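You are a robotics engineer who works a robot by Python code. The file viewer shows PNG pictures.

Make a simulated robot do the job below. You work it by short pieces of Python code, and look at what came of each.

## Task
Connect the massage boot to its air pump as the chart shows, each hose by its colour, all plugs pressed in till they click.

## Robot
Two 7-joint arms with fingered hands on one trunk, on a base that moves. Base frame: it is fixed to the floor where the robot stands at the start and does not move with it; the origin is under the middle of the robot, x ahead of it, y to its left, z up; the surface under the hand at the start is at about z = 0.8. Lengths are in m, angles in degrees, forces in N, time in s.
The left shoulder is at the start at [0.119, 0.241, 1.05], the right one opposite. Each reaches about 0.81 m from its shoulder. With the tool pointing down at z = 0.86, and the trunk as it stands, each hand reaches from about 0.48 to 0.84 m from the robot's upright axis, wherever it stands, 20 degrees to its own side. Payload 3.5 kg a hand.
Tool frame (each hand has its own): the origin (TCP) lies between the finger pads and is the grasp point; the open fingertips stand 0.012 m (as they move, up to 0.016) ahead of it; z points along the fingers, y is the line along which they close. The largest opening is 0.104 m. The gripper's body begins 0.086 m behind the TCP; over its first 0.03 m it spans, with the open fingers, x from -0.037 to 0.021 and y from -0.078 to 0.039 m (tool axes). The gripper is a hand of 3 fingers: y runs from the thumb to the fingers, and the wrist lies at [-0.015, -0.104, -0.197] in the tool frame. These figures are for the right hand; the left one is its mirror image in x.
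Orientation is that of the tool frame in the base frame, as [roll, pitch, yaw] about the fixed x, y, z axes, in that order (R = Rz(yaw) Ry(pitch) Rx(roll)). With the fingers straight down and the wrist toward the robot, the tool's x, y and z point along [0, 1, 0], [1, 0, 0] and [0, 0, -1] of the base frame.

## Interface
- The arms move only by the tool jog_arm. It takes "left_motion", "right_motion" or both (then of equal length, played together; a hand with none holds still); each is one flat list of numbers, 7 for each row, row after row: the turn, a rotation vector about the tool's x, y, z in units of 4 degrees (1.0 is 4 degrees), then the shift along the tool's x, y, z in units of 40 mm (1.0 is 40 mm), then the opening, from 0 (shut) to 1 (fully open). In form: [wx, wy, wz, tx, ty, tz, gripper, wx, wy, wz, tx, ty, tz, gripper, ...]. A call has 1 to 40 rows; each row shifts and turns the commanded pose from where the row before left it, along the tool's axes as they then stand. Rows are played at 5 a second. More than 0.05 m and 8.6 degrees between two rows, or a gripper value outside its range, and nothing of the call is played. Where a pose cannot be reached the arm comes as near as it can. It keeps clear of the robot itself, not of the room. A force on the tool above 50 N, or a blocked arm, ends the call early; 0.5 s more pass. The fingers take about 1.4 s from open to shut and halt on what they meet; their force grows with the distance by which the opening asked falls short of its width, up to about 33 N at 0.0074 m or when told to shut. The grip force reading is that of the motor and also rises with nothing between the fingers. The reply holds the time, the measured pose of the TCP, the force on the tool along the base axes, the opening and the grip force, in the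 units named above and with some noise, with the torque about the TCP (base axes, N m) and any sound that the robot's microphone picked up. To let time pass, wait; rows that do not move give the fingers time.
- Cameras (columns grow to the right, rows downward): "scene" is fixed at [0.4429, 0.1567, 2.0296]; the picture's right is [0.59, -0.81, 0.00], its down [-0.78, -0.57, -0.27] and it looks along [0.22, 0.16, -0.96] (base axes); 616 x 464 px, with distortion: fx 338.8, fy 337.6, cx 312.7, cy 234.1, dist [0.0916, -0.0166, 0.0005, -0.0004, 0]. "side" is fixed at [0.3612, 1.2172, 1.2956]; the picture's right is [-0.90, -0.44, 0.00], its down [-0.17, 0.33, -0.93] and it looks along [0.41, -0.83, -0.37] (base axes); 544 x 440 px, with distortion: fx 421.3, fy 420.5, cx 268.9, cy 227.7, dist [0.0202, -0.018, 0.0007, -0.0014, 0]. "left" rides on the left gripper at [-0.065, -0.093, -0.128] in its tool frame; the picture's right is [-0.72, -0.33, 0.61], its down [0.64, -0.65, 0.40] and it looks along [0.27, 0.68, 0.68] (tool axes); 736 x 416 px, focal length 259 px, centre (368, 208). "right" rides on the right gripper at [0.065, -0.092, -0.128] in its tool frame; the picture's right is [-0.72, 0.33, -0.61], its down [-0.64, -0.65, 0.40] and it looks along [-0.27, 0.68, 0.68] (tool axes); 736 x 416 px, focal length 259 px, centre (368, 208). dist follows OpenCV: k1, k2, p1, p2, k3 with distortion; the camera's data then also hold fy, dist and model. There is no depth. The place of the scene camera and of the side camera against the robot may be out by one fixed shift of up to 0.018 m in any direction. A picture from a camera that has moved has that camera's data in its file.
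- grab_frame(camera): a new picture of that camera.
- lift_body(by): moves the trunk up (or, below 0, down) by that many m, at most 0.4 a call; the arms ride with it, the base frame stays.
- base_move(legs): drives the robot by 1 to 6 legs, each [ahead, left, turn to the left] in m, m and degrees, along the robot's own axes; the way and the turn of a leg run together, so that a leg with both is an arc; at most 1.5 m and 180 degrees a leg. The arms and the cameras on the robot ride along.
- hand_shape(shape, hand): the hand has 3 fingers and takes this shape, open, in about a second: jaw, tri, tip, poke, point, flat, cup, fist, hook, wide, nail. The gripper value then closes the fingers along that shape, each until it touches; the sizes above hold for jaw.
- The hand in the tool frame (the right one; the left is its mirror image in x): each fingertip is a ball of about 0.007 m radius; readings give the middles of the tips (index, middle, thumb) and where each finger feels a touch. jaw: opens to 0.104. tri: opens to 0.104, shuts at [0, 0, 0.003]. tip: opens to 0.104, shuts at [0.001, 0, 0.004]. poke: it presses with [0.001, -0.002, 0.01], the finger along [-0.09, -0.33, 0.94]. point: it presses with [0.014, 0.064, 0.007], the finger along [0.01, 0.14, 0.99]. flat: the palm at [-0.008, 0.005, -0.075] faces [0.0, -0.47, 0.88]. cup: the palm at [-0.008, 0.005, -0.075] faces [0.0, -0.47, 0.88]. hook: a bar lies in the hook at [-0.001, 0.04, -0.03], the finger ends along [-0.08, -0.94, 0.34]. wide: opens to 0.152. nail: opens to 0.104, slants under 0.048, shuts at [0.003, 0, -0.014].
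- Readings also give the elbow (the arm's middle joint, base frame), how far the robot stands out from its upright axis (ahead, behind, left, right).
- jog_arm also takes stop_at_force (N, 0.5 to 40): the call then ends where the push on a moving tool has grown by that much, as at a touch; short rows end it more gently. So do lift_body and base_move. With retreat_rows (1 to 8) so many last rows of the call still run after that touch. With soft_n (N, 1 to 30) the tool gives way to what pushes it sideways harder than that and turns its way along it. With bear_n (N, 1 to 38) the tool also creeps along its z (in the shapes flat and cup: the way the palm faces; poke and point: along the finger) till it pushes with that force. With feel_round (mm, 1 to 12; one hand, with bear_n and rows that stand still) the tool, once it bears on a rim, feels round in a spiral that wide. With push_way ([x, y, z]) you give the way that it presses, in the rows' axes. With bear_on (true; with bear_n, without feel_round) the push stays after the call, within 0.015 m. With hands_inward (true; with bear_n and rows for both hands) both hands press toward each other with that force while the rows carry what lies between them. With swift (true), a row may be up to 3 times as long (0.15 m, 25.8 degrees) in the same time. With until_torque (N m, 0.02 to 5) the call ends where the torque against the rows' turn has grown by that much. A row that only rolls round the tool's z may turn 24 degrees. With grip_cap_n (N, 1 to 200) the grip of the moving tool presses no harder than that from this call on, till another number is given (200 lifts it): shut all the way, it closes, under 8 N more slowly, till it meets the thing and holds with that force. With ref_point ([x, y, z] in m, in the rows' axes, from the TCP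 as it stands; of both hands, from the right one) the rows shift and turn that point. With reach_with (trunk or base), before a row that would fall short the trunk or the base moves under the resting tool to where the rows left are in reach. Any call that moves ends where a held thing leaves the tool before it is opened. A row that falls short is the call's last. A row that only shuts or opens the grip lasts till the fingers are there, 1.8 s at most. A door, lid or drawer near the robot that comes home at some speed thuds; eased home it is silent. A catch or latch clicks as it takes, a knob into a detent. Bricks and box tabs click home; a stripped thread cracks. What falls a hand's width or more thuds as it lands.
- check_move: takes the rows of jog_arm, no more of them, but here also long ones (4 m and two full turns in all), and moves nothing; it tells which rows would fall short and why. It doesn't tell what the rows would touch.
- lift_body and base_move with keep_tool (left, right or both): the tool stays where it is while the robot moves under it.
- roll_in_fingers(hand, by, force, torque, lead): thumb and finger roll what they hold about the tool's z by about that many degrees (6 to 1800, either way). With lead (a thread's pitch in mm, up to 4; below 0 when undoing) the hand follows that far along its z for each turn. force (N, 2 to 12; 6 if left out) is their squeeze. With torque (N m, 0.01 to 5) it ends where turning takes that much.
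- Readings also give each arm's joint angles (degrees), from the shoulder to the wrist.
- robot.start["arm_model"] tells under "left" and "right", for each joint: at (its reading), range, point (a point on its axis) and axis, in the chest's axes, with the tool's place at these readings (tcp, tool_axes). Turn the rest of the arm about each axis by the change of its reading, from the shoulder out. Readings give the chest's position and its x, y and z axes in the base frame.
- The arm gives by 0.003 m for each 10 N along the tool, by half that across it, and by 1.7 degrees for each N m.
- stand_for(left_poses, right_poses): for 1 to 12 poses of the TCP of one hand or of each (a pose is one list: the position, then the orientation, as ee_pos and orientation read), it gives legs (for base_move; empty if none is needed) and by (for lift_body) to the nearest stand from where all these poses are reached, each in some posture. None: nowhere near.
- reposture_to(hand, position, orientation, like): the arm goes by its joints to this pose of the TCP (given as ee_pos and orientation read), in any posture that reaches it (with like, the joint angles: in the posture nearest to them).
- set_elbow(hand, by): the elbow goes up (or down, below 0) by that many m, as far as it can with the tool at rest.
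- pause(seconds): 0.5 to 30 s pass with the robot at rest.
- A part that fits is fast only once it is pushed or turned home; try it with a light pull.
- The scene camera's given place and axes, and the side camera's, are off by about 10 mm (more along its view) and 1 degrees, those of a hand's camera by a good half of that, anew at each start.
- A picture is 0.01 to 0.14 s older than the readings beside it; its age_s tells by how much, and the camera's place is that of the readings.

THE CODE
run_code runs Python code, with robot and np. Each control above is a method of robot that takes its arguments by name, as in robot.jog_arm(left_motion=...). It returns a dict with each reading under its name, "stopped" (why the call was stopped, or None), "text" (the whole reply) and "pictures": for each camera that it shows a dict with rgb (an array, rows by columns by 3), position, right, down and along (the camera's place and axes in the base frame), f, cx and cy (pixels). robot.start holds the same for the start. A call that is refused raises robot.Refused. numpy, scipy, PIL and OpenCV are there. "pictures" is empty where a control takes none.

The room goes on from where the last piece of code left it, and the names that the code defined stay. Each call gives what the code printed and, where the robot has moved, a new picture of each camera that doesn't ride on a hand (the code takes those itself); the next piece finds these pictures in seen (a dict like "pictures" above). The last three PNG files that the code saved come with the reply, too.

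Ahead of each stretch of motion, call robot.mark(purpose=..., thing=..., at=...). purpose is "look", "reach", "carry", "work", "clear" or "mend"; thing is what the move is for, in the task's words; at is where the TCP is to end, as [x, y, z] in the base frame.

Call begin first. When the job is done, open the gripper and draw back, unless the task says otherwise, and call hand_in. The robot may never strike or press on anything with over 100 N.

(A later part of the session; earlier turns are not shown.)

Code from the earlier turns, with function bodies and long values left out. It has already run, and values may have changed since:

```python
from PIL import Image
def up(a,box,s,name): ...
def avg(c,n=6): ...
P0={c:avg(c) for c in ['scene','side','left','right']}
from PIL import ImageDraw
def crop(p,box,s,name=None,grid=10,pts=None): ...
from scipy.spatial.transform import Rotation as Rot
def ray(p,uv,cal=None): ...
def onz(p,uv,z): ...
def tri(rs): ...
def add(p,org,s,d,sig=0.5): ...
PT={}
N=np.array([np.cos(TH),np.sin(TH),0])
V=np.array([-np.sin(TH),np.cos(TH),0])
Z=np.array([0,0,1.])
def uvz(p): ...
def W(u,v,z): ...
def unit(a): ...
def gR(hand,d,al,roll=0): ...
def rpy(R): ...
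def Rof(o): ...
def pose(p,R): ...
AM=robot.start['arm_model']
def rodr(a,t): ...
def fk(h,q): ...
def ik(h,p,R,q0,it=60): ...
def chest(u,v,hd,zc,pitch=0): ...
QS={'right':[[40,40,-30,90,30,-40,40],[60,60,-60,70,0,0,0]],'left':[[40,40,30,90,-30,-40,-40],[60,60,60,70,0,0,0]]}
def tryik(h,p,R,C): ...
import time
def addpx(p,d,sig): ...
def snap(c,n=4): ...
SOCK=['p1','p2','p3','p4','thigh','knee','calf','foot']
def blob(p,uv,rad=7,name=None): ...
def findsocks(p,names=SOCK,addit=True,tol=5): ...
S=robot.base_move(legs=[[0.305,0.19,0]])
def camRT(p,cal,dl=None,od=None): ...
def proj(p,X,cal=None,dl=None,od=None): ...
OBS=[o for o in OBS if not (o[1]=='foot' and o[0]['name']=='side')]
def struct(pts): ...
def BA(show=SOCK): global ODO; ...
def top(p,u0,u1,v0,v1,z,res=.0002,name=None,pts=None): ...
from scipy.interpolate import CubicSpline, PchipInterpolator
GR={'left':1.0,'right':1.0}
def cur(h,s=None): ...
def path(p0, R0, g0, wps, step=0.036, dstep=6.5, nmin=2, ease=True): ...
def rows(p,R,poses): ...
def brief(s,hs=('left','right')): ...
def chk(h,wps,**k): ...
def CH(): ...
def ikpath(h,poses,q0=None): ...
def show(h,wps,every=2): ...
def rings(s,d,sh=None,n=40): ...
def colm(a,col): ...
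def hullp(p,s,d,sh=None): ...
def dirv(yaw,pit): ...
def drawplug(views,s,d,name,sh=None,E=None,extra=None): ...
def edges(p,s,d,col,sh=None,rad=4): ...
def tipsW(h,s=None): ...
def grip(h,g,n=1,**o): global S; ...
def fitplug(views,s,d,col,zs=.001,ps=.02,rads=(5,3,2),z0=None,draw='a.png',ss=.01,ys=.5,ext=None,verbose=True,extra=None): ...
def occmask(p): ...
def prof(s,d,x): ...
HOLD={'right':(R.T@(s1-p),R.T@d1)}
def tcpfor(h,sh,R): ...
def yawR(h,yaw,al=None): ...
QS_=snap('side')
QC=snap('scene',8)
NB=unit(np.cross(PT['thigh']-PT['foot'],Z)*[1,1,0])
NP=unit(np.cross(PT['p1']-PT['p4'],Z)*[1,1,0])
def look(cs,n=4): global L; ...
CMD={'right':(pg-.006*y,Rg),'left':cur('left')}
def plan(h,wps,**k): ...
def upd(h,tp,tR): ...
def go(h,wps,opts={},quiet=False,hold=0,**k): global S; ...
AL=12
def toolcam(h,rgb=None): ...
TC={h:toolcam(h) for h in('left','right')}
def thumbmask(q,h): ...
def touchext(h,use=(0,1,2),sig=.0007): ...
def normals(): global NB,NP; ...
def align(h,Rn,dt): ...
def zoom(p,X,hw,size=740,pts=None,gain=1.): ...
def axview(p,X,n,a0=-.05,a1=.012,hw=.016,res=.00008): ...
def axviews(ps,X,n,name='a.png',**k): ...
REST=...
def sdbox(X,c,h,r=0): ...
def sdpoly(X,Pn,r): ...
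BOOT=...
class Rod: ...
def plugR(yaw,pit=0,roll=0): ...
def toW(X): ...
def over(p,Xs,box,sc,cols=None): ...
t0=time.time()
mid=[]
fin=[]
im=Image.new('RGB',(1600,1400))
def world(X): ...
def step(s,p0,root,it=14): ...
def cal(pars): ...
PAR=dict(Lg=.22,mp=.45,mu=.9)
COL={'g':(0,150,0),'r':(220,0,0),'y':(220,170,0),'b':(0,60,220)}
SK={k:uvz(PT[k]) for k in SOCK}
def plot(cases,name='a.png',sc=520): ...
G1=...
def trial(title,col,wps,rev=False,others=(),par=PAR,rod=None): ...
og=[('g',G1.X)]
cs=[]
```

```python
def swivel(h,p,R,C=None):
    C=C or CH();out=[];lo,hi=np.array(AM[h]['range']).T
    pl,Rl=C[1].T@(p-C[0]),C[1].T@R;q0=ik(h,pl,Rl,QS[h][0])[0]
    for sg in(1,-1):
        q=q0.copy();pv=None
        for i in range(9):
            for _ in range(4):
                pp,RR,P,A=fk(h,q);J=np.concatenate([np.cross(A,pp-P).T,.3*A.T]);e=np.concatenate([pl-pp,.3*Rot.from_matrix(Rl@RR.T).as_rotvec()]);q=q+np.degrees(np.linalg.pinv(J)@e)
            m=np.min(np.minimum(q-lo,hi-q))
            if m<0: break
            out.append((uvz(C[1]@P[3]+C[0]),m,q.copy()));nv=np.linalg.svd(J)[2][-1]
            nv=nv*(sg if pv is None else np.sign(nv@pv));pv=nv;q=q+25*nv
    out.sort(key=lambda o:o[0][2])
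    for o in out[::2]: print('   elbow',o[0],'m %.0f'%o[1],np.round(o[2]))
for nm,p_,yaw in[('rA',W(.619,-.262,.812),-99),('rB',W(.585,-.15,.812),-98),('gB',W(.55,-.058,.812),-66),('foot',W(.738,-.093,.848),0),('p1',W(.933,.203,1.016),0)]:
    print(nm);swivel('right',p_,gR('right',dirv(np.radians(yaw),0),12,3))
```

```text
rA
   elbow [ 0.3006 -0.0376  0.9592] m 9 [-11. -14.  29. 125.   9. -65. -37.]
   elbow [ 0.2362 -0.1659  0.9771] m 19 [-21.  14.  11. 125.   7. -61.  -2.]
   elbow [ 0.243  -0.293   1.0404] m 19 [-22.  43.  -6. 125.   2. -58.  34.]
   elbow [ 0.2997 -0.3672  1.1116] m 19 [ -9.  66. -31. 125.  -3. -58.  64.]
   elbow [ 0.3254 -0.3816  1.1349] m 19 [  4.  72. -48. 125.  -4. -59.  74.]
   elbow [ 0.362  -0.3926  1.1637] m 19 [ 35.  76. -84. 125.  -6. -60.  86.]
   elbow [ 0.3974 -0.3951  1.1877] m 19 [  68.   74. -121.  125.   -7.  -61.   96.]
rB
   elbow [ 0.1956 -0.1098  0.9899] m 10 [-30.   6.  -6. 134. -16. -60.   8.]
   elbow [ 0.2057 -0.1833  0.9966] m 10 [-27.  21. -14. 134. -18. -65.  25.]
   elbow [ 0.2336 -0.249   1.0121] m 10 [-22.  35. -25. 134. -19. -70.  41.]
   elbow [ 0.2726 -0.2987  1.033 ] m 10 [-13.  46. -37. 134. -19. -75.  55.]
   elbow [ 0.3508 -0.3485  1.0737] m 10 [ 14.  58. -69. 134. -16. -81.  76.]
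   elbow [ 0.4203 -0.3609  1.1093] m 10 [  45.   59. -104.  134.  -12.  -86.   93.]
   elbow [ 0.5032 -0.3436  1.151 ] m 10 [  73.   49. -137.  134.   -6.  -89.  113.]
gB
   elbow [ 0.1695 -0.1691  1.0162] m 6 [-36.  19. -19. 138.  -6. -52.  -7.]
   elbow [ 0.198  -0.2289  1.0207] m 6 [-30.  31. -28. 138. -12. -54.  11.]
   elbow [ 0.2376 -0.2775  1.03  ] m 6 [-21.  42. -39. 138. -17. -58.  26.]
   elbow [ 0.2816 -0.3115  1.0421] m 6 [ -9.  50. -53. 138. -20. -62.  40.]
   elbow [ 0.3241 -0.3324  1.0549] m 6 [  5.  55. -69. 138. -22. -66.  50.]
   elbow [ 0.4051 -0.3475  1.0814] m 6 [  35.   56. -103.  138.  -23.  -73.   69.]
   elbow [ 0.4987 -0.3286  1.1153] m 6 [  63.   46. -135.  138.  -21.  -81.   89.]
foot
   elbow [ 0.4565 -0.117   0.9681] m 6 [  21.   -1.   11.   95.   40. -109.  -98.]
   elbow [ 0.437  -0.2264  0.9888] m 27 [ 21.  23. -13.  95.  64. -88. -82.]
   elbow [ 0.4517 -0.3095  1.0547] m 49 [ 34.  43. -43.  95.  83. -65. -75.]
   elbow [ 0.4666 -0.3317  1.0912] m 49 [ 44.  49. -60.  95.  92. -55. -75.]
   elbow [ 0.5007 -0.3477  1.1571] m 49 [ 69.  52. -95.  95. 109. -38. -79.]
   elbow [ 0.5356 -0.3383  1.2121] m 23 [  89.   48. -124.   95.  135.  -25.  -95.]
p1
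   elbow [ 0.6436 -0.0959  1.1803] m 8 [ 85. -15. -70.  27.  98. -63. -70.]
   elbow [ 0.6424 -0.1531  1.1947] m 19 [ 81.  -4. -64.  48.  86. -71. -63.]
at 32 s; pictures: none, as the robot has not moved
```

```python
def camat(h,p,R):
    t=TC[h];return dict(name=h,position=p+R@t['position'],right=R@t['right'],down=R@t['down'],along=R@t['along'],f=259.2,cx=368.,cy=208.)
for u,v,z,yaw in[(.66,-.14,.95,-30),(.66,-.14,.95,-45),(.66,-.14,.95,-60),(.68,-.15,1.0,-45),(.68,-.15,1.0,-60),(.68,-.15,.92,-45),(.68,-.17,.95,-55)]:
    R=gR('right',dirv(np.radians(yaw),0),12);c=camat('right',W(u,v,z),R);b=tryik('right',W(u,v,z),R,CH())
    print((u,v,z,yaw),np.round(proj(c,np.array([PT[k] for k in('calf','p2','p4')]))).tolist(),'m %.0f'%b[0],uvz(b[2][3]))
```

```text
(0.66, -0.14, 0.95, -30) [[353.0, 127.0], [504.0, 120.0], [524.0, 195.0]] m 11 [ 0.3729 -0.3965  1.1806]
(0.66, -0.14, 0.95, -45) [[321.0, 93.0], [481.0, 60.0], [506.0, 141.0]] m 5 [ 0.3707 -0.3931  1.1669]
(0.66, -0.14, 0.95, -60) [[279.0, 59.0], [452.0, -9.0], [485.0, 86.0]] m 2 [ 0.378  -0.3851  1.1451]
(0.68, -0.15, 1.0, -45) [[286.0, 100.0], [445.0, 67.0], [466.0, 145.0]] m 7 [ 0.3834 -0.3962  1.1838]
(0.68, -0.15, 1.0, -60) [[240.0, 72.0], [412.0, 4.0], [444.0, 96.0]] m 2 [ 0.3952 -0.3912  1.1705]
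(0.68, -0.15, 0.92, -45) [[323.0, 67.0], [496.0, 35.0], [524.0, 122.0]] m 13 [ 0.3781 -0.3874  1.1514]
(0.68, -0.17, 0.95, -55) [[274.0, 42.0], [452.0, -11.0], [482.0, 82.0]] m 9 [ 0.3702 -0.3931  1.167 ]
at 32 s; pictures: none, as the robot has not moved
```

```python
def worst(h,p,R):
    C=CH();sh=C[0]+C[1]@np.array(AM[h]['point'][1]);b=tryik(h,p,R,C);e=b[2][3];w=b[2][5];a=unit(w-sh);c=sh+a*((e-sh)@a);r=np.linalg.norm(e-c)
    return b[0],c@V-r*np.sqrt(1-(a@V)**2)
for u,v,z,yaw in[(.70,-.09,.95,-35),(.72,-.10,.95,-30),(.72,-.10,.97,-45),(.72,-.10,.95,-60),(.70,-.1,.93,-50),(.72,-.08,.97,-35),(.72,-.1,.94,-20)]:
    R=gR('right',dirv(np.radians(yaw),0),12);c=camat('right',W(u,v,z),R)
    print((u,v,z,yaw),np.round(proj(c,np.array([PT[k] for k in('calf','p2','p4')]))).tolist(),'m %.0f worst elbow v %.3f'%worst('right',W(u,v,z),R))
for roll in(-3,-15,-30):
    for k in('p4','p2'):
        b=tryik('left',PT[k]-.012*NP,gR('left',NP,12,roll),CH());print(k,roll,'m %.0f'%b[0],np.round(b[1]),uvz(b[2][3]))
```

```text
(0.7, -0.09, 0.95, -35) [[322.0, 133.0], [497.0, 114.0], [520.0, 202.0]] m 13 worst elbow v -0.382
(0.72, -0.1, 0.95, -30) [[319.0, 128.0], [498.0, 120.0], [520.0, 208.0]] m 20 worst elbow v -0.380
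(0.72, -0.1, 0.97, -45) [[276.0, 112.0], [462.0, 72.0], [487.0, 164.0]] m 14 worst elbow v -0.379
(0.72, -0.1, 0.95, -60) [[242.0, 82.0], [447.0, -1.0], [485.0, 109.0]] m 12 worst elbow v -0.370
(0.7, -0.1, 0.93, -50) [[298.0, 92.0], [487.0, 41.0], [518.0, 138.0]] m 11 worst elbow v -0.378
(0.72, -0.08, 0.97, -35) [[299.0, 140.0], [480.0, 120.0], [502.0, 210.0]] m 16 worst elbow v -0.375
(0.72, -0.1, 0.94, -20) [[343.0, 143.0], [519.0, 154.0], [540.0, 240.0]] m 24 worst elbow v -0.379
p4 -3 m 19 [ 81.  -4. -63.  38.  82. -60. -54.] [0.7018 0.2877 1.1909]
p2 -3 m 41 [ 69.  18. -48.  67.  75. -72. -52.] [0.6961 0.4095 1.1377]
p4 -15 m 26 [ 74.   3. -56.  48.  85. -54. -57.] [0.7004 0.3227 1.1554]
p2 -15 m 42 [ 61.  19. -37.  69.  79. -69. -59.] [0.6789 0.4184 1.1048]
p4 -30 m 29 [ 65.   6. -48.  52.  95. -49. -70.] [0.6874 0.3433 1.1168]
p2 -30 m 50 [ 85.  34. -97.  67. -20.  36.  84.] [0.6965 0.4803 1.2014]
at 32 s; pictures: none, as the robot has not moved
```

```python
pk=W(.68,-.065,.935);Rk=gR('right',dirv(np.radians(-55),0),12)
print(worst('right',pk,Rk),np.round(proj(camat('right',pk,Rk),np.array([PT[k] for k in('calf','p2','p4')]))))
c0,Rc=CMD['right']
robot.mark(purpose='clear',thing='green plug in KNEE socket',at=[float(a) for a in pk])
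grip('right',.3)
wp=[(c0+.03*Z-.008*NB,Rc,.3),(W(.70,.2,.925),yawR('right',-8),.3),(W(.69,.06,.94),yawR('right',-32),.3),(pk,Rk,.3)]
chk('right',wp)
look(['right','left']);axviews([L[c] for c in L],PT['knee'],NB)
```

```text
(np.float64(5.4245337859904055), np.float64(-0.3630323046889618)) [[305. 119.]
 [486.  51.]
 [518. 150.]]
t 32.9 stopped None
right uvz [0.7369 0.2666 0.8495] rpy [177.1, 12.1, -171.0] F(uvz) [-0.8  0.1  0. ] w 0.0298 gf 0.1 
   tips [[0.0063, 0.022, 0.0039], [-0.0111, 0.0223, 0.0042], [-0.0008, -0.024, 0.0032]] q [65.4, -1.8, -94.6, 76.4, 64.4, -38.9, -22.9] elbow [ 0.6106 -0.1007  1.0987]
  > left_mean force: [-0.27, -0.09, 0.17]
  > right_mean force: [-0.04, -0.15, 0.03]
  > right joints allow a turn about the tool's z of: [80.0, -50.0]
13 rows; every row is in reach
right fingertips at the last pose, as now bent (base frame): [[0.694, 0.053, 0.929], [0.705, 0.041, 0.932], [0.665, 0.017, 0.931]]
at 33 s; pictures: scene, side, a.png
```

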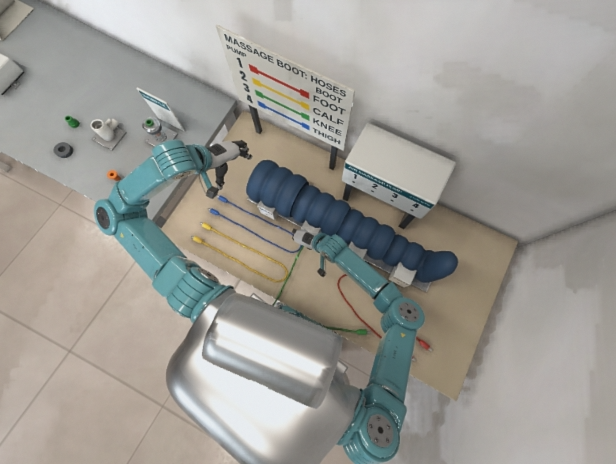

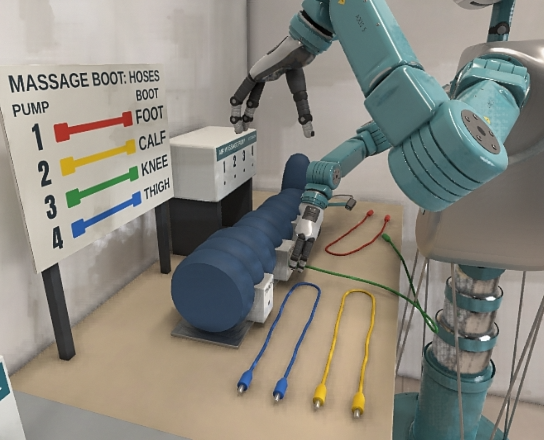

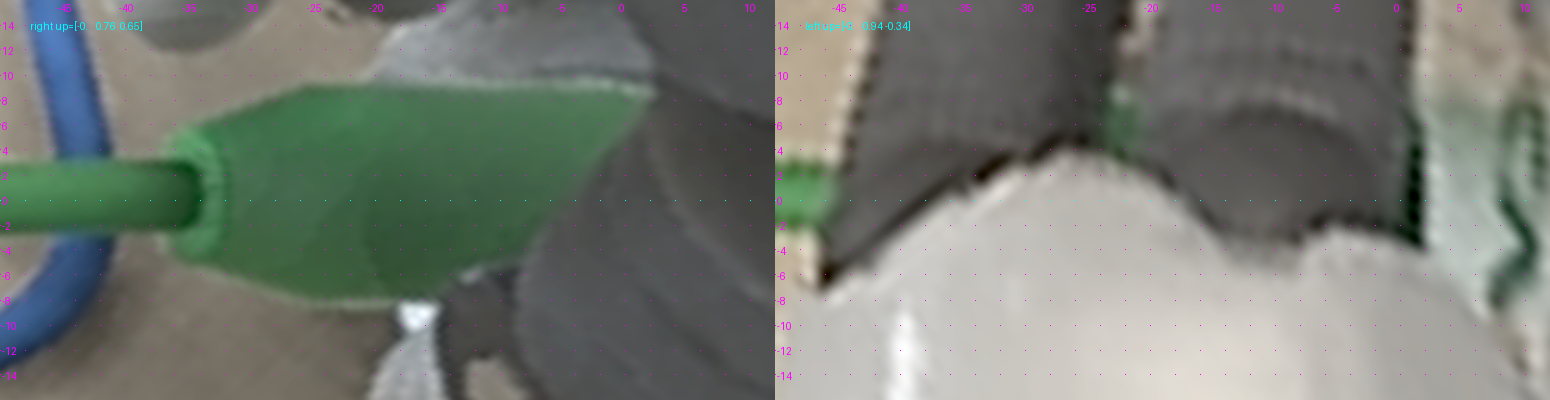

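```python
def go2(wl,wr,check=False,**k):
    global S
    P_={h:path(*CMD[h],GR[h],w,**k) for h,w in(('left',wl),('right',wr))};n=max(map(len,P_.values()))
    r={h+'_motion':rows(*CMD[h],P_[h]+[P_[h][-1]]*(n-len(P_[h]))) for h in P_}
    if check: print(n,robot.check_move(**r)['text']);return
    S=robot.jog_arm(**r);brief(S)
    for h,w in(('left',wl),('right',wr)):
        GR[h]=w[-1][2];upd(h,*w[-1][:2]);print('   err',uvz(cur(h)[0]-w[-1][0]))
sY,dY=fitplug([P0['scene'],P0['side']],W(.614,.648,.809),V,'y',zs=.0005,ps=.005,z0=.809,rads=(3,2))
def grasp(h,s,d,back=.021):
    d=unit(d*[1,1,0]);R=gR(h,d,AL,3 if h=='right' else -3);p=s-back*d;p[2]=.8125;return p,R
pg,Rg=grasp('left',sY,dY);CMD['left']=cur('left')
wl=[(W(.70,.57,1.03),gR('left',V,6),.55),(pg+.04*Z,Rg,.3)]
show('left',wl+[(pg,Rg,.3)],3);go2(wl+[(pg,Rg,.3)],wp,check=True)
```

```text
shoulder [0.6145 0.6421 0.809 ] yaw 90.1 pitch 0.0 sd [0.0006 0.0009 0.0005] [1.9 0.3] n [16, 31] rms 0.48
1 [0.7385 0.4923 1.1873] [-10.  80.  53. 131.  85. -95.  33.] e 0.000 m 13 elbow [0.469  0.6701 1.2178]
4 [0.723  0.5365 1.1077] [-30.  65.  63. 136.  72. -90.  25.] e 0.000 m 8 elbow [0.4093 0.6624 1.1604]
7 [0.6955 0.5741 1.0185] [-32.  46.  55. 138.  55. -85.  12.] e 0.000 m 6 elbow [0.3473 0.6181 1.0868]
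10 [0.6457 0.6055 0.9368] [-30.  20.  55. 136.  46. -79. -15.] e 0.000 m 8 elbow [0.2907 0.517  1.0162]
13 [0.6146 0.6211 0.8444] [-28.   4.  54. 125.  42. -64. -37.] e 0.000 m 19 elbow [0.2726 0.4371 0.9926]
15 [0.6146 0.6211 0.8125] [-29.   3.  51. 119.  42. -58. -40.] e 0.000 m 25 elbow [0.2722 0.4325 0.9917]
15 every row is in reach
left fingertips at the last pose, as now bent (base frame): [[0.577, 0.707, 0.811], [0.576, 0.724, 0.813], [0.461, 0.696, 0.807]]
right fingertips at the last pose, as now bent (base frame): [[0.694, 0.053, 0.929], [0.705, 0.041, 0.932], [0.665, 0.017, 0.931]]
at 33 s; pictures: scene, side, a.png
```

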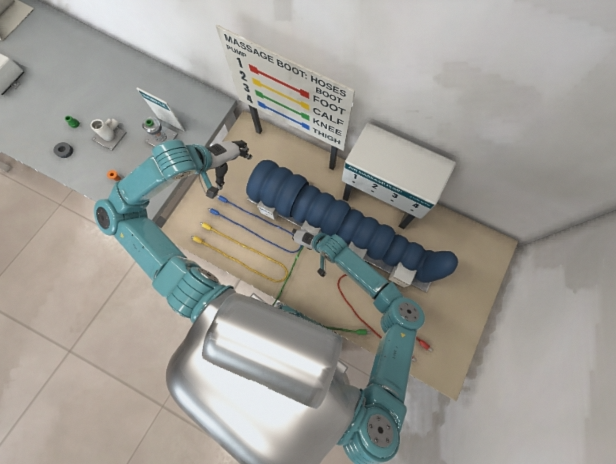

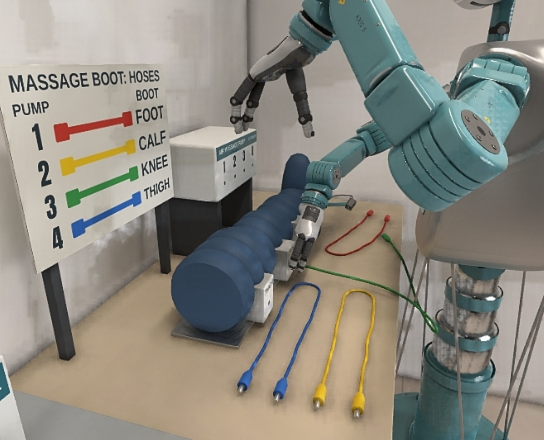

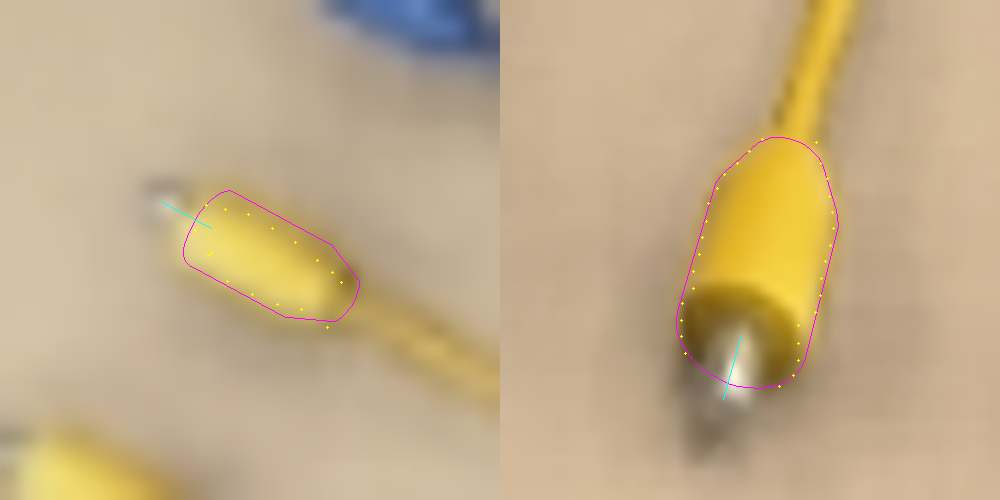

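```python
robot.mark(purpose='reach',thing='yellow hose plug',at=[float(a) for a in pg])
go2(wl,wp)
look(['left','right','side','scene'])
o=findsocks(L['right'],['calf','thigh','p1','p2','p3','p4'],tol=6);o2=findsocks(L['left'],['calf','thigh','p1','p2','p3','p4'],tol=6,addit=False)
crop(L['right'],(0,0,736,416),2,'b.png',grid=20,pts=list(o.values()));crop(L['left'],(0,0,736,416),2,'c.png',grid=20,pts=list(o2.values()))
thumbmask(L['left'],'left')
s1,d1=fitplug([L['left']],sY,dY,'y',zs=.0004,ps=.005,z0=.809,rads=(8,5,3,2))
```

```text
t 36.2 stopped None
left uvz [0.6155 0.6208 0.8514] rpy [177.0, -11.7, 99.3] F(uvz) [-0.3 -0.2  0. ] w 0.0303 gf 0.0 
   tips [[-0.0054, 0.0215, 0.0045], [0.0106, 0.0219, 0.0041], [-0.0004, -0.0229, 0.0035]] q [-39.8, 13.3, 47.1, 125.9, 42.4, -54.8, -22.6] elbow [0.2411 0.4924 1.0311]
right uvz [ 0.6783 -0.0665  0.9329] rpy [-179.9, 11.8, 133.3] F(uvz) [-0.2  0.3 -0.4] w 0.0304 gf 0.0 
   tips [[0.0063, 0.022, 0.0039], [-0.0113, 0.0231, 0.0036], [0.0004, -0.0241, 0.003]] q [58.5, 57.4, -80.4, 138.7, 28.9, -67.5, 39.0] elbow [ 0.4673 -0.3588  1.1432]
  > left joints allow a turn about the tool's z of: [250.0, -30.0]
  > right joints allow a turn about the tool's z of: [50.0, -240.0]
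   err [ 0.0009 -0.0003 -0.0011]
   err [-0.0017 -0.0015 -0.0021]
right calf [306.7 118.3] off [ 1.1 -0.6] area 35 dep 0.29
right p2 [486.8  50.4] off [ 1.3 -0.4] area 41 dep 0.35
right p3 [502.8  98.9] off [ 1.3 -0.4] area 42 dep 0.35
right p4 [520.4 146.1] off [ 2.5 -2.7] area 10 dep 0.34
shoulder [0.6151 0.6429 0.8088] yaw 90.4 pitch 0.0 sd [0.0003 0.0004 0.0004] [0.7 0.3] n [56] rms 0.39
at 36 s; pictures: scene, side, b.png, c.png, a.png
```

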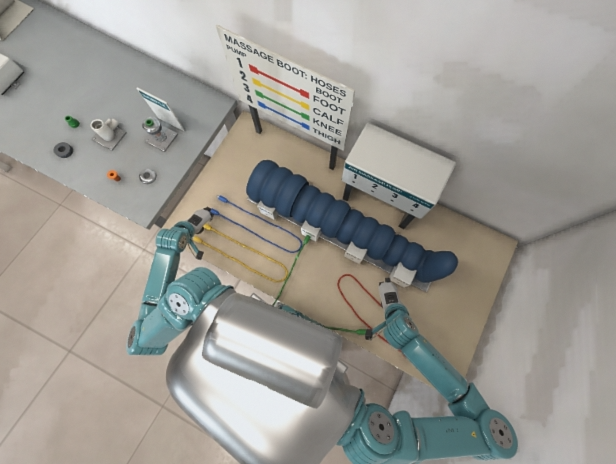

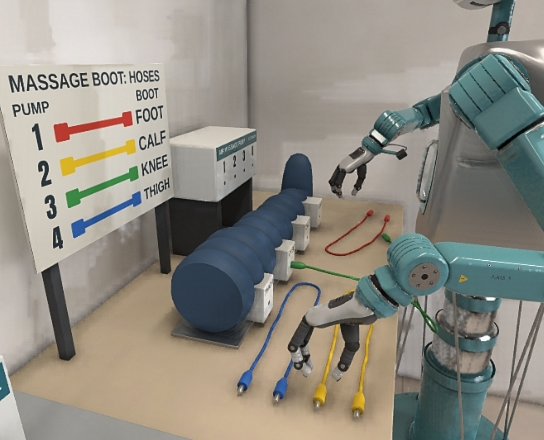

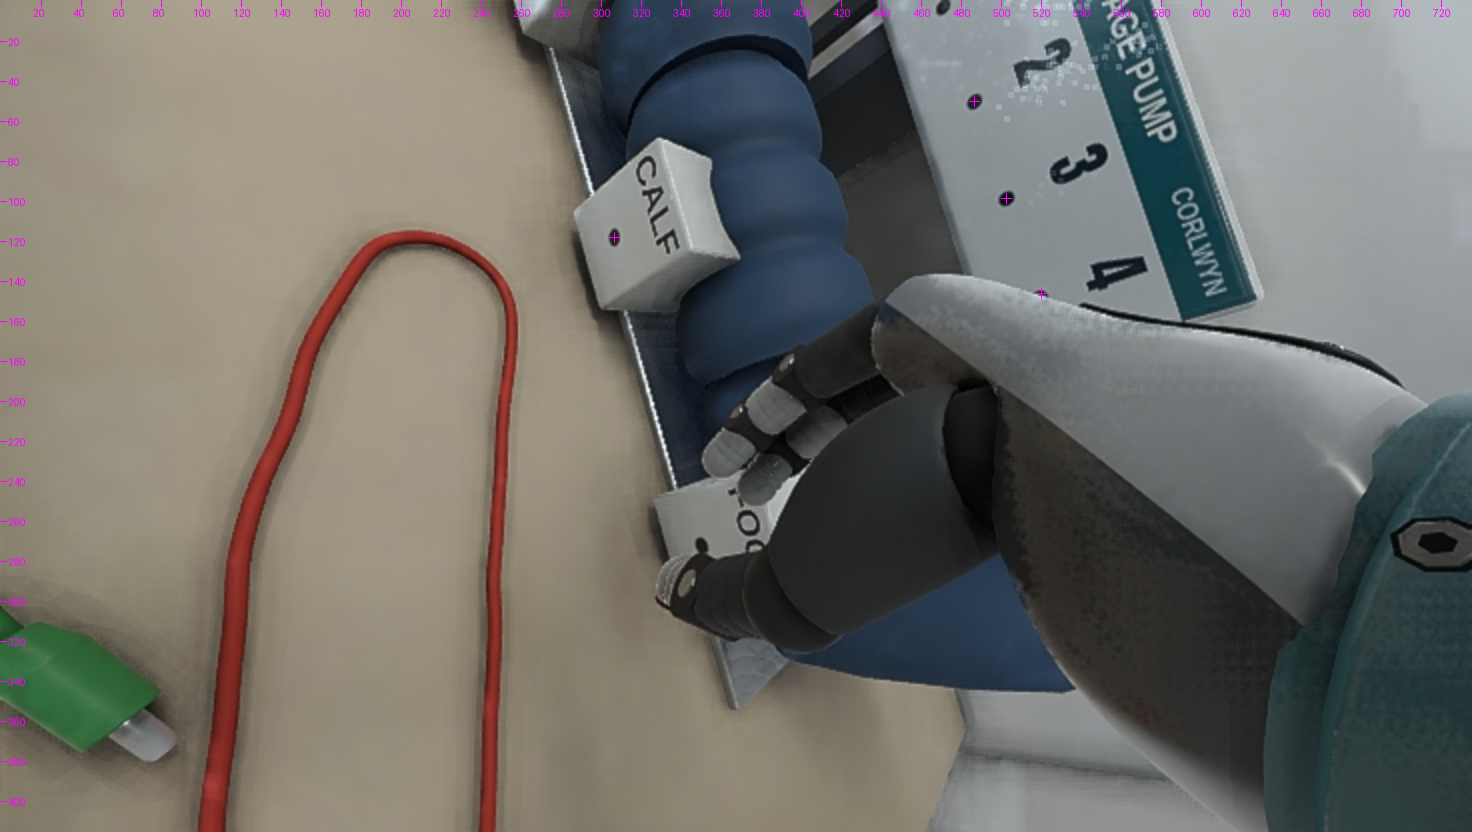

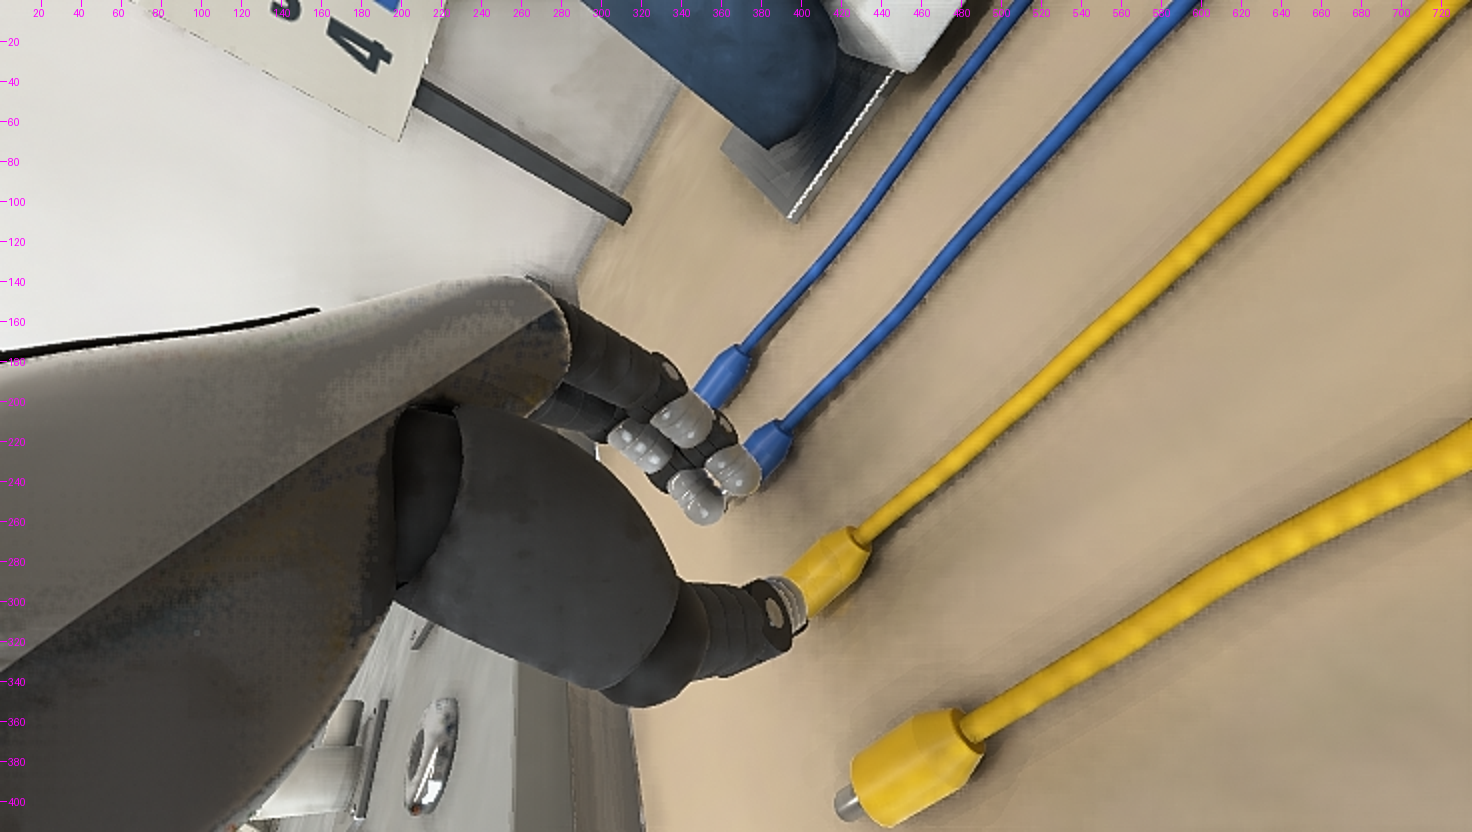

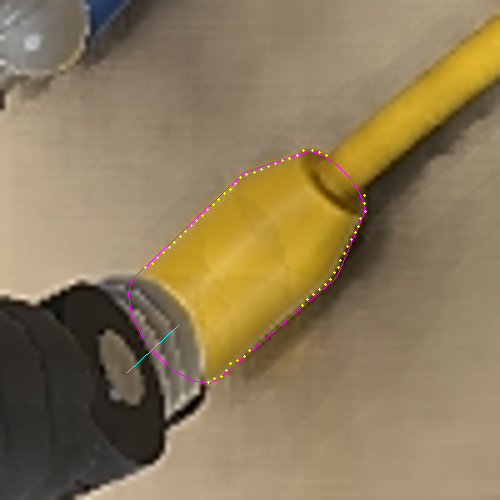

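```python
OBS=[o for o in OBS if not(o[0] is L['right'] and o[1]=='p4')]
LR=L['right'];LL0=L['left']
def hold(h,col,s,d,ontable=False,draw='a.png'):
    q=thumbmask(snap(h),h);p,R=cur(h)
    if ontable: sg,dg=fitplug([q],s,d,col,zs=.0004,ps=.015,z0=.809,ss=.003,ys=.08,rads=(6,4,3,2),ext=touchext(h,(0,1)),draw=draw)
    else: sg,dg=fitplug([q],s,d,col,zs=.001,ss=.001,ps=.04,ys=.04,rads=(4,3,2),ext=touchext(h),draw=draw)
    HOLD[h]=(R.T@(sg-p),R.T@dg);print('hold',HOLD[h],[np.round(prof(sg,dg,t),4) for t in tipsW(h)]);return sg,dg
def pick(h,col,s,d,back=.021,dy=0.,via=None):
    pg,Rg=grasp(h,s,d,back);pg=pg+dy*Rg[:,1]
    go(h,(via or [])+[(pg+.012*Z,Rg,GR[h]),(pg,Rg,GR[h])],step=.012)
    grip(h,0.,grip_cap_n=10)
    print('tips z',[round(float(t[2]),4) for t in tipsW(h)])
    return hold(h,col,s+dy*Rg[:,1],unit(d*[1,1,0]),True)
sg,dg=pick('left','y',s1,d1)
```

```text
t 37.6 stopped None
left uvz [0.6163 0.6222 0.8142] rpy [176.9, -12.2, 99.2] F(uvz) [-0.8 -0.2  3.1] w 0.0307 gf 0.0 
   tips [[-0.0054, 0.0215, 0.0045], [0.0106, 0.0219, 0.0041], [-0.0004, -0.0229, 0.0035]] q [-38.9, 12.7, 42.9, 119.5, 40.5, -48.2, -25.0] elbow [0.2449 0.4864 1.0288]
  > left_touch: [-, -, [-0.0042, -0.0262, 0.0118]]
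  > left joints allow a turn about the tool's z of: [220.0, -20.0]
   err [0.0011 0.0003 0.0017] [ 0.22  0.   -0.24]
t 38.9 stopped None
left uvz [0.616  0.6222 0.8139] rpy [176.9, -12.3, 99.3] F(uvz) [-1.2  0.2  3.3] w 0.0127 gf 9.9 
   tips [[-0.0058, 0.0133, 0.004], [0.011, 0.0133, 0.0041], [0.0006, -0.0163, 0.003]] q [-38.9, 12.8, 42.9, 119.5, 40.5, -48.2, -25.1] elbow [0.2449 0.4852 1.0301]
  > left_mean force: [-0.44, -0.3, 2.66]
  > left_touch: [[-0.0033, 0.0075, 0.0037], [0.0106, 0.0065, 0.0051], [-0.0005, -0.0126, 0.006]]
  > right_mean force: [0.13, 0.07, -0.11]
  > left joints allow a turn about the tool's z of: [220.0, -20.0]
tips z [0.8095, 0.8129, 0.8102]
shoulder [0.6144 0.6436 0.8091] yaw 92.2 pitch -0.2 sd [0.0004 0.0005 0.0004] [1.2 0.8] n [33] rms 0.35
hold (array([ 0.0199, -0.0017,  0.0091]), array([ 0.9761, -0.0333,  0.2145])) [array([0.0267, 0.0142]), array([0.0103, 0.015 ]), array([0.0197, 0.0153])]
at 39 s; pictures: scene, side, a.png
```

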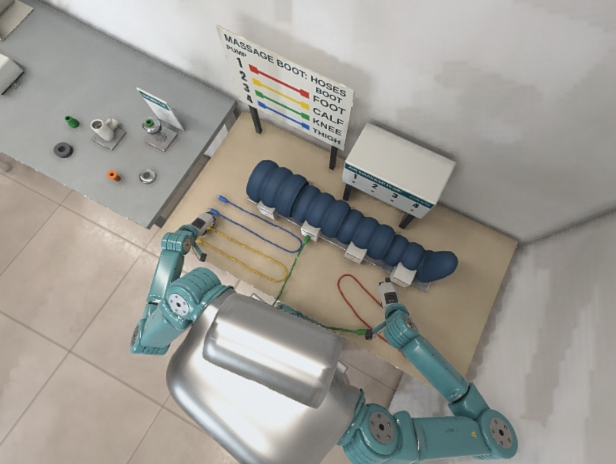

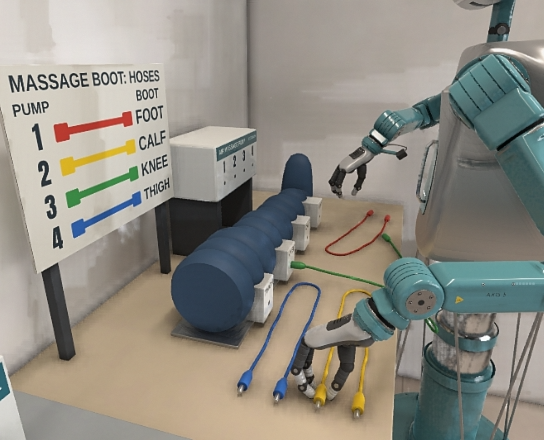

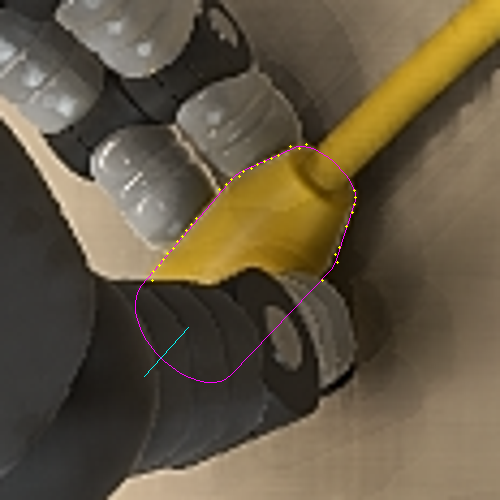

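```python
BA(['calf','p2','p4']);normals();SK={k:uvz(PT[k]) for k in SOCK}
def sd(s,X): return world(X)+[sdpoly(X,o,.011) for o in s.others]
Rod.sd=sd
def carrywps(h,wl,sock,n,gap=.022,roll=None):
    rl=(3 if h=='right' else -3) if roll is None else roll
    out=[]
    for u,v,z,yaw in wl:
        R=gR(h,dirv(np.radians(yaw),0),AL,rl);out.append((tcpfor(h,W(u,v,z),R),R,0))
    Ri=align(h,gR(h,n,AL,rl),n);out.append((tcpfor(h,PT[sock]-gap*n,Ri),Ri,0));return out
wY=[(.618,.645,.86,90),(.70,.57,.99,62),(.75,.34,1.0,32),(.73,.13,.93,8),(.727,.089,.865,1)]
r=Rod('y',**PAR);r.others=[G1.X];rec=[];r.carry(wY+[(.758,.087,.843,0)],rec=rec);print(r.free());Y1=r
for X in rec[::8]: print(np.round(X[0],2),'apex',np.round(X[13],3),'min v',np.round(X[3:20,1].min(),3))
plot([('Y',[('g',G1.X,3)]+[('y',X,1) for X in rec[::10]]+[('y',r.X,3)])],sc=900)
wp=carrywps('left',wY,'calf',NB);chk('left',wp)
```

```text
calf [0.7587 0.087  0.8432] [0.0007 0.0005 0.0008] maxres 0.7
p2 [0.9535 0.1327 1.011 ] [0.0008 0.0007 0.0009] maxres 0.3
p4 [ 0.954  -0.0072  1.011 ] [0.0009 0.0007 0.0009] maxres 0.2
scene [ 0.3803 -0.1526 -0.9213] [ 0.0004 -0.0117 -0.0148] [0.007  0.0091 0.0036]
side [ 0.009   0.4428 -0.219 ] [-0.0013 -0.0085 -0.0008] [0.0037 0.0033 0.0025]
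left [ 0.1348 -0.4453 -0.1557] [ 0.0001 -0.0021  0.0136] [0.0007 0.0007 0.0012]
right [ 0.0143  0.3692 -0.5742] [0.0025 0.0012 0.0023] [0.0006 0.0007 0.0009]
odo [ 0.0003 -0.0001  0.0006] rms 0.48414661443742035
free plug [0.567 0.568 0.807] yaw 75 pitch -2
[0.61 0.61 0.82] apex [0.589 0.267 0.803] min v 0.267
[0.62 0.61 0.88] apex [0.591 0.27  0.803] min v 0.27
[0.64 0.59 0.93] apex [0.591 0.27  0.807] min v 0.27
[0.67 0.56 0.98] apex [0.589 0.267 0.809] min v 0.267
[0.69 0.51 0.99] apex [0.579 0.258 0.8  ] min v 0.258
[0.71 0.45 1.  ] apex [0.557 0.239 0.794] min v 0.234
[0.72 0.4  1.  ] apex [0.524 0.221 0.8  ] min v 0.207
[0.72 0.34 1.  ] apex [0.507 0.222 0.802] min v 0.21
[0.72 0.28 1.  ] apex [0.476 0.215 0.764] min v 0.198
[0.71 0.22 0.98] apex [0.452 0.222 0.755] min v 0.2
[0.7  0.16 0.96] apex [0.435 0.226 0.746] min v 0.161
[0.7  0.12 0.92] apex [0.424 0.233 0.74 ] min v 0.125
[0.69 0.09 0.87] apex [0.408 0.237 0.729] min v 0.106
24 rows; every row is in reach
left fingertips at the last pose, as now bent (base frame): [[0.69, 0.175, 0.841], [0.707, 0.177, 0.845], [0.693, 0.205, 0.842]]
at 39 s; pictures: scene, side, a.png
```

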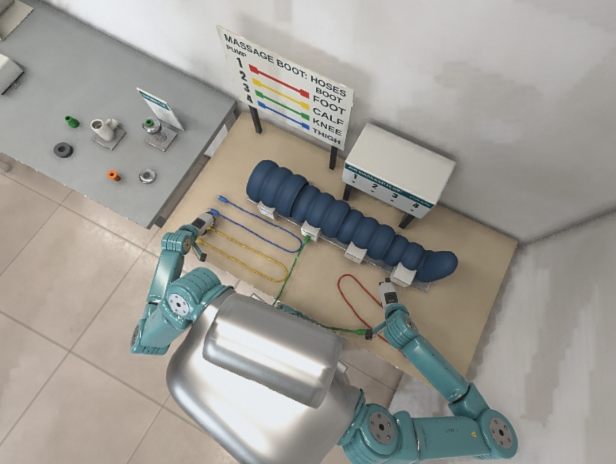

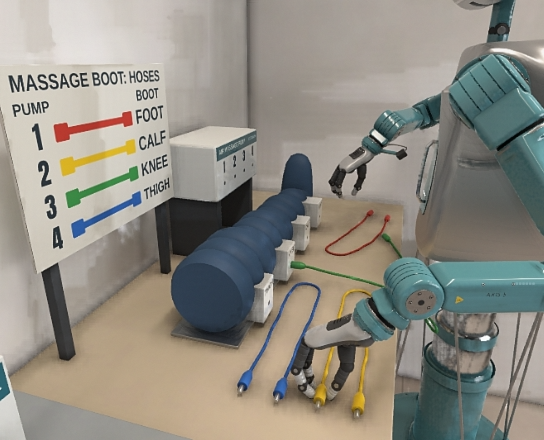

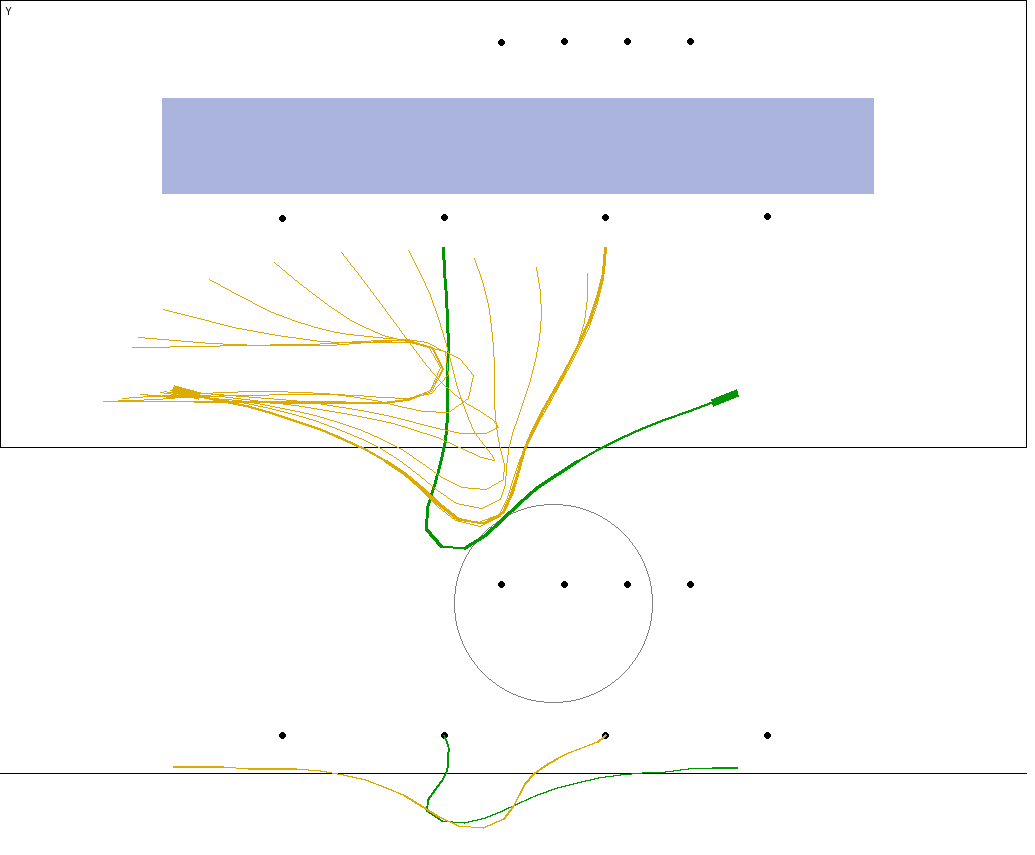

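```python
def simY(wY,title):
    r=Rod('y',**PAR);r.others=[G1.X];rec=[];r.carry(wY+[(.758,.087,.843,0)],rec=rec);print(title,r.free())
    for X in rec[::7]:
        k=np.where(np.diff(np.sign(X[:,1]-.26))!=0)[0]
        print('  ',np.round(X[0],2),'apex',np.round(X[13],3),'cross',[np.round((X[j]+(X[j+1]-X[j])*(.26-X[j,1])/(X[j+1,1]-X[j,1]))[[0,2]],3).tolist() for j in k])
    return r,(title,[('g',G1.X,3)]+[('y',X,1) for X in rec[::10]]+[('y',r.X,3)])
print(np.round(G1.X[:14],3).tolist())
wa=[(.618,.645,.86,90),(.70,.62,1.0,62),(.76,.52,1.10,35),(.80,.32,1.11,15),(.77,.13,1.02,5),(.727,.089,.88,1)]
wb=[(.618,.645,.86,90),(.70,.62,1.0,55),(.76,.50,1.07,20),(.80,.30,1.07,5),(.77,.12,1.0,0),(.727,.089,.88,0)]
ra,ca=simY(wa,'a');rb,cb=simY(wb,'b');plot([ca,cb],sc=700)
chk('left',carrywps('left',wa,'calf',NB));chk('left',carrywps('left',wb,'calf',NB))
```

```text
[[0.725, 0.267, 0.843], [0.698, 0.266, 0.84], [0.671, 0.264, 0.835], [0.644, 0.263, 0.831], [0.617, 0.262, 0.827], [0.59, 0.262, 0.822], [0.563, 0.263, 0.815], [0.537, 0.263, 0.808], [0.51, 0.265, 0.8], [0.485, 0.27, 0.791], [0.461, 0.278, 0.781], [0.436, 0.285, 0.771], [0.411, 0.286, 0.759], [0.393, 0.27, 0.749]]
a free plug [0.572 0.568 0.807] yaw 74 pitch -2
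   [0.61 0.61 0.82] apex [0.589 0.267 0.803] cross []
   [0.62 0.61 0.87] apex [0.591 0.27  0.803] cross []
   [0.64 0.61 0.92] apex [0.604 0.276 0.808] cross []
   [0.67 0.6  0.97] apex [0.632 0.283 0.818] cross []
   [0.69 0.59 1.01] apex [0.638 0.284 0.847] cross []
   [0.71 0.56 1.05] apex [0.622 0.28  0.87 ] cross []
   [0.72 0.53 1.09] apex [0.6   0.277 0.883] cross []
   [0.74 0.48 1.1 ] apex [0.577 0.273 0.879] cross []
   [0.75 0.43 1.11] apex [0.569 0.268 0.863] cross []
   [0.76 0.38 1.11] apex [0.565 0.266 0.851] cross []
   [0.77 0.33 1.11] apex [0.561 0.264 0.843] cross [[0.577, 0.88], [0.566, 0.854]]
   [0.77 0.27 1.11] apex [0.555 0.258 0.836] cross [[0.584, 0.905], [0.555, 0.835]]
   [0.76 0.22 1.09] apex [0.533 0.24  0.831] cross [[0.532, 0.823]]
   [0.75 0.17 1.06] apex [0.52  0.223 0.813] cross [[0.525, 0.806]]
   [0.74 0.13 1.03] apex [0.506 0.226 0.803] cross [[0.518, 0.8]]
   [0.72 0.11 0.98] apex [0.476 0.23  0.777] cross [[0.488, 0.777]]
   [0.7  0.1  0.93] apex [0.439 0.233 0.755] cross [[0.448, 0.756]]
   [0.69 0.09 0.88] apex [0.412 0.235 0.732] cross [[0.419, 0.734]]
b free plug [0.569 0.593 0.806] yaw 79 pitch -2
   [0.61 0.61 0.82] apex [0.589 0.267 0.803] cross []
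   [0.62 0.61 0.87] apex [0.591 0.27  0.803] cross []
   [0.64 0.61 0.92] apex [0.602 0.276 0.809] cross []
   [0.66 0.6  0.97] apex [0.624 0.283 0.826] cross []
   [0.69 0.59 1.01] apex [0.617 0.283 0.859] cross []
   [0.71 0.56 1.04] apex [0.588 0.278 0.874] cross []
   [0.72 0.51 1.07] apex [0.562 0.274 0.876] cross []
   [0.74 0.47 1.07] apex [0.543 0.271 0.863] cross []
   [0.75 0.42 1.07] apex [0.542 0.267 0.84 ] cross []
   [0.76 0.36 1.07] apex [0.542 0.265 0.824] cross [[0.555, 0.848], [0.554, 0.847]]
   [0.77 0.31 1.07] apex [0.534 0.265 0.821] cross [[0.551, 0.855], [0.541, 0.835]]
   [0.77 0.26 1.07] apex [0.526 0.265 0.818] cross [[0.695, 1.038], [0.555, 0.872], [0.53, 0.827]]
   [0.76 0.2  1.05] apex [0.514 0.259 0.813] cross [[0.514, 0.813]]
   [0.75 0.15 1.03] apex [0.505 0.252 0.806] cross [[0.506, 0.804]]
   [0.73 0.12 0.99] apex [0.487 0.251 0.788] cross [[0.489, 0.787]]
   [0.71 0.1  0.95] apex [0.456 0.254 0.769] cross [[0.458, 0.768]]
   [0.7  0.09 0.89] apex [0.423 0.254 0.747] cross [[0.425, 0.748]]
   [0.72 0.09 0.85] apex [0.421 0.25  0.754] cross [[0.424, 0.755]]
30 rows; left hand would fall short: row 25, 26, 27, 28, 29, 30 (row 25: joint 1, 2 at its end (1 is at the shoulder); short by 0.035 m and 1.0 degrees; another posture of the arm reaches the last pose; with reach_with the robot looks for a place from which the rows are in reach)
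left fingertips at the last pose, as now bent (base frame): [[0.69, 0.175, 0.841], [0.707, 0.178, 0.845], [0.693, 0.205, 0.842]]
31 rows; left hand would fall short: row 26, 27, 28, 29, 30, 31 (row 26: joint 1, 2 at its end (1 is at the shoulder); short by 0.034 m and 0.0 degrees; another posture of the arm reaches the last pose; with reach_with the robot looks for a place from which the rows are in reach)
left fingertips at the last pose, as now bent (base frame): [[0.69, 0.175, 0.842], [0.707, 0.177, 0.845], [0.693, 0.205, 0.842]]
at 39 s; pictures: scene, side, a.png
```

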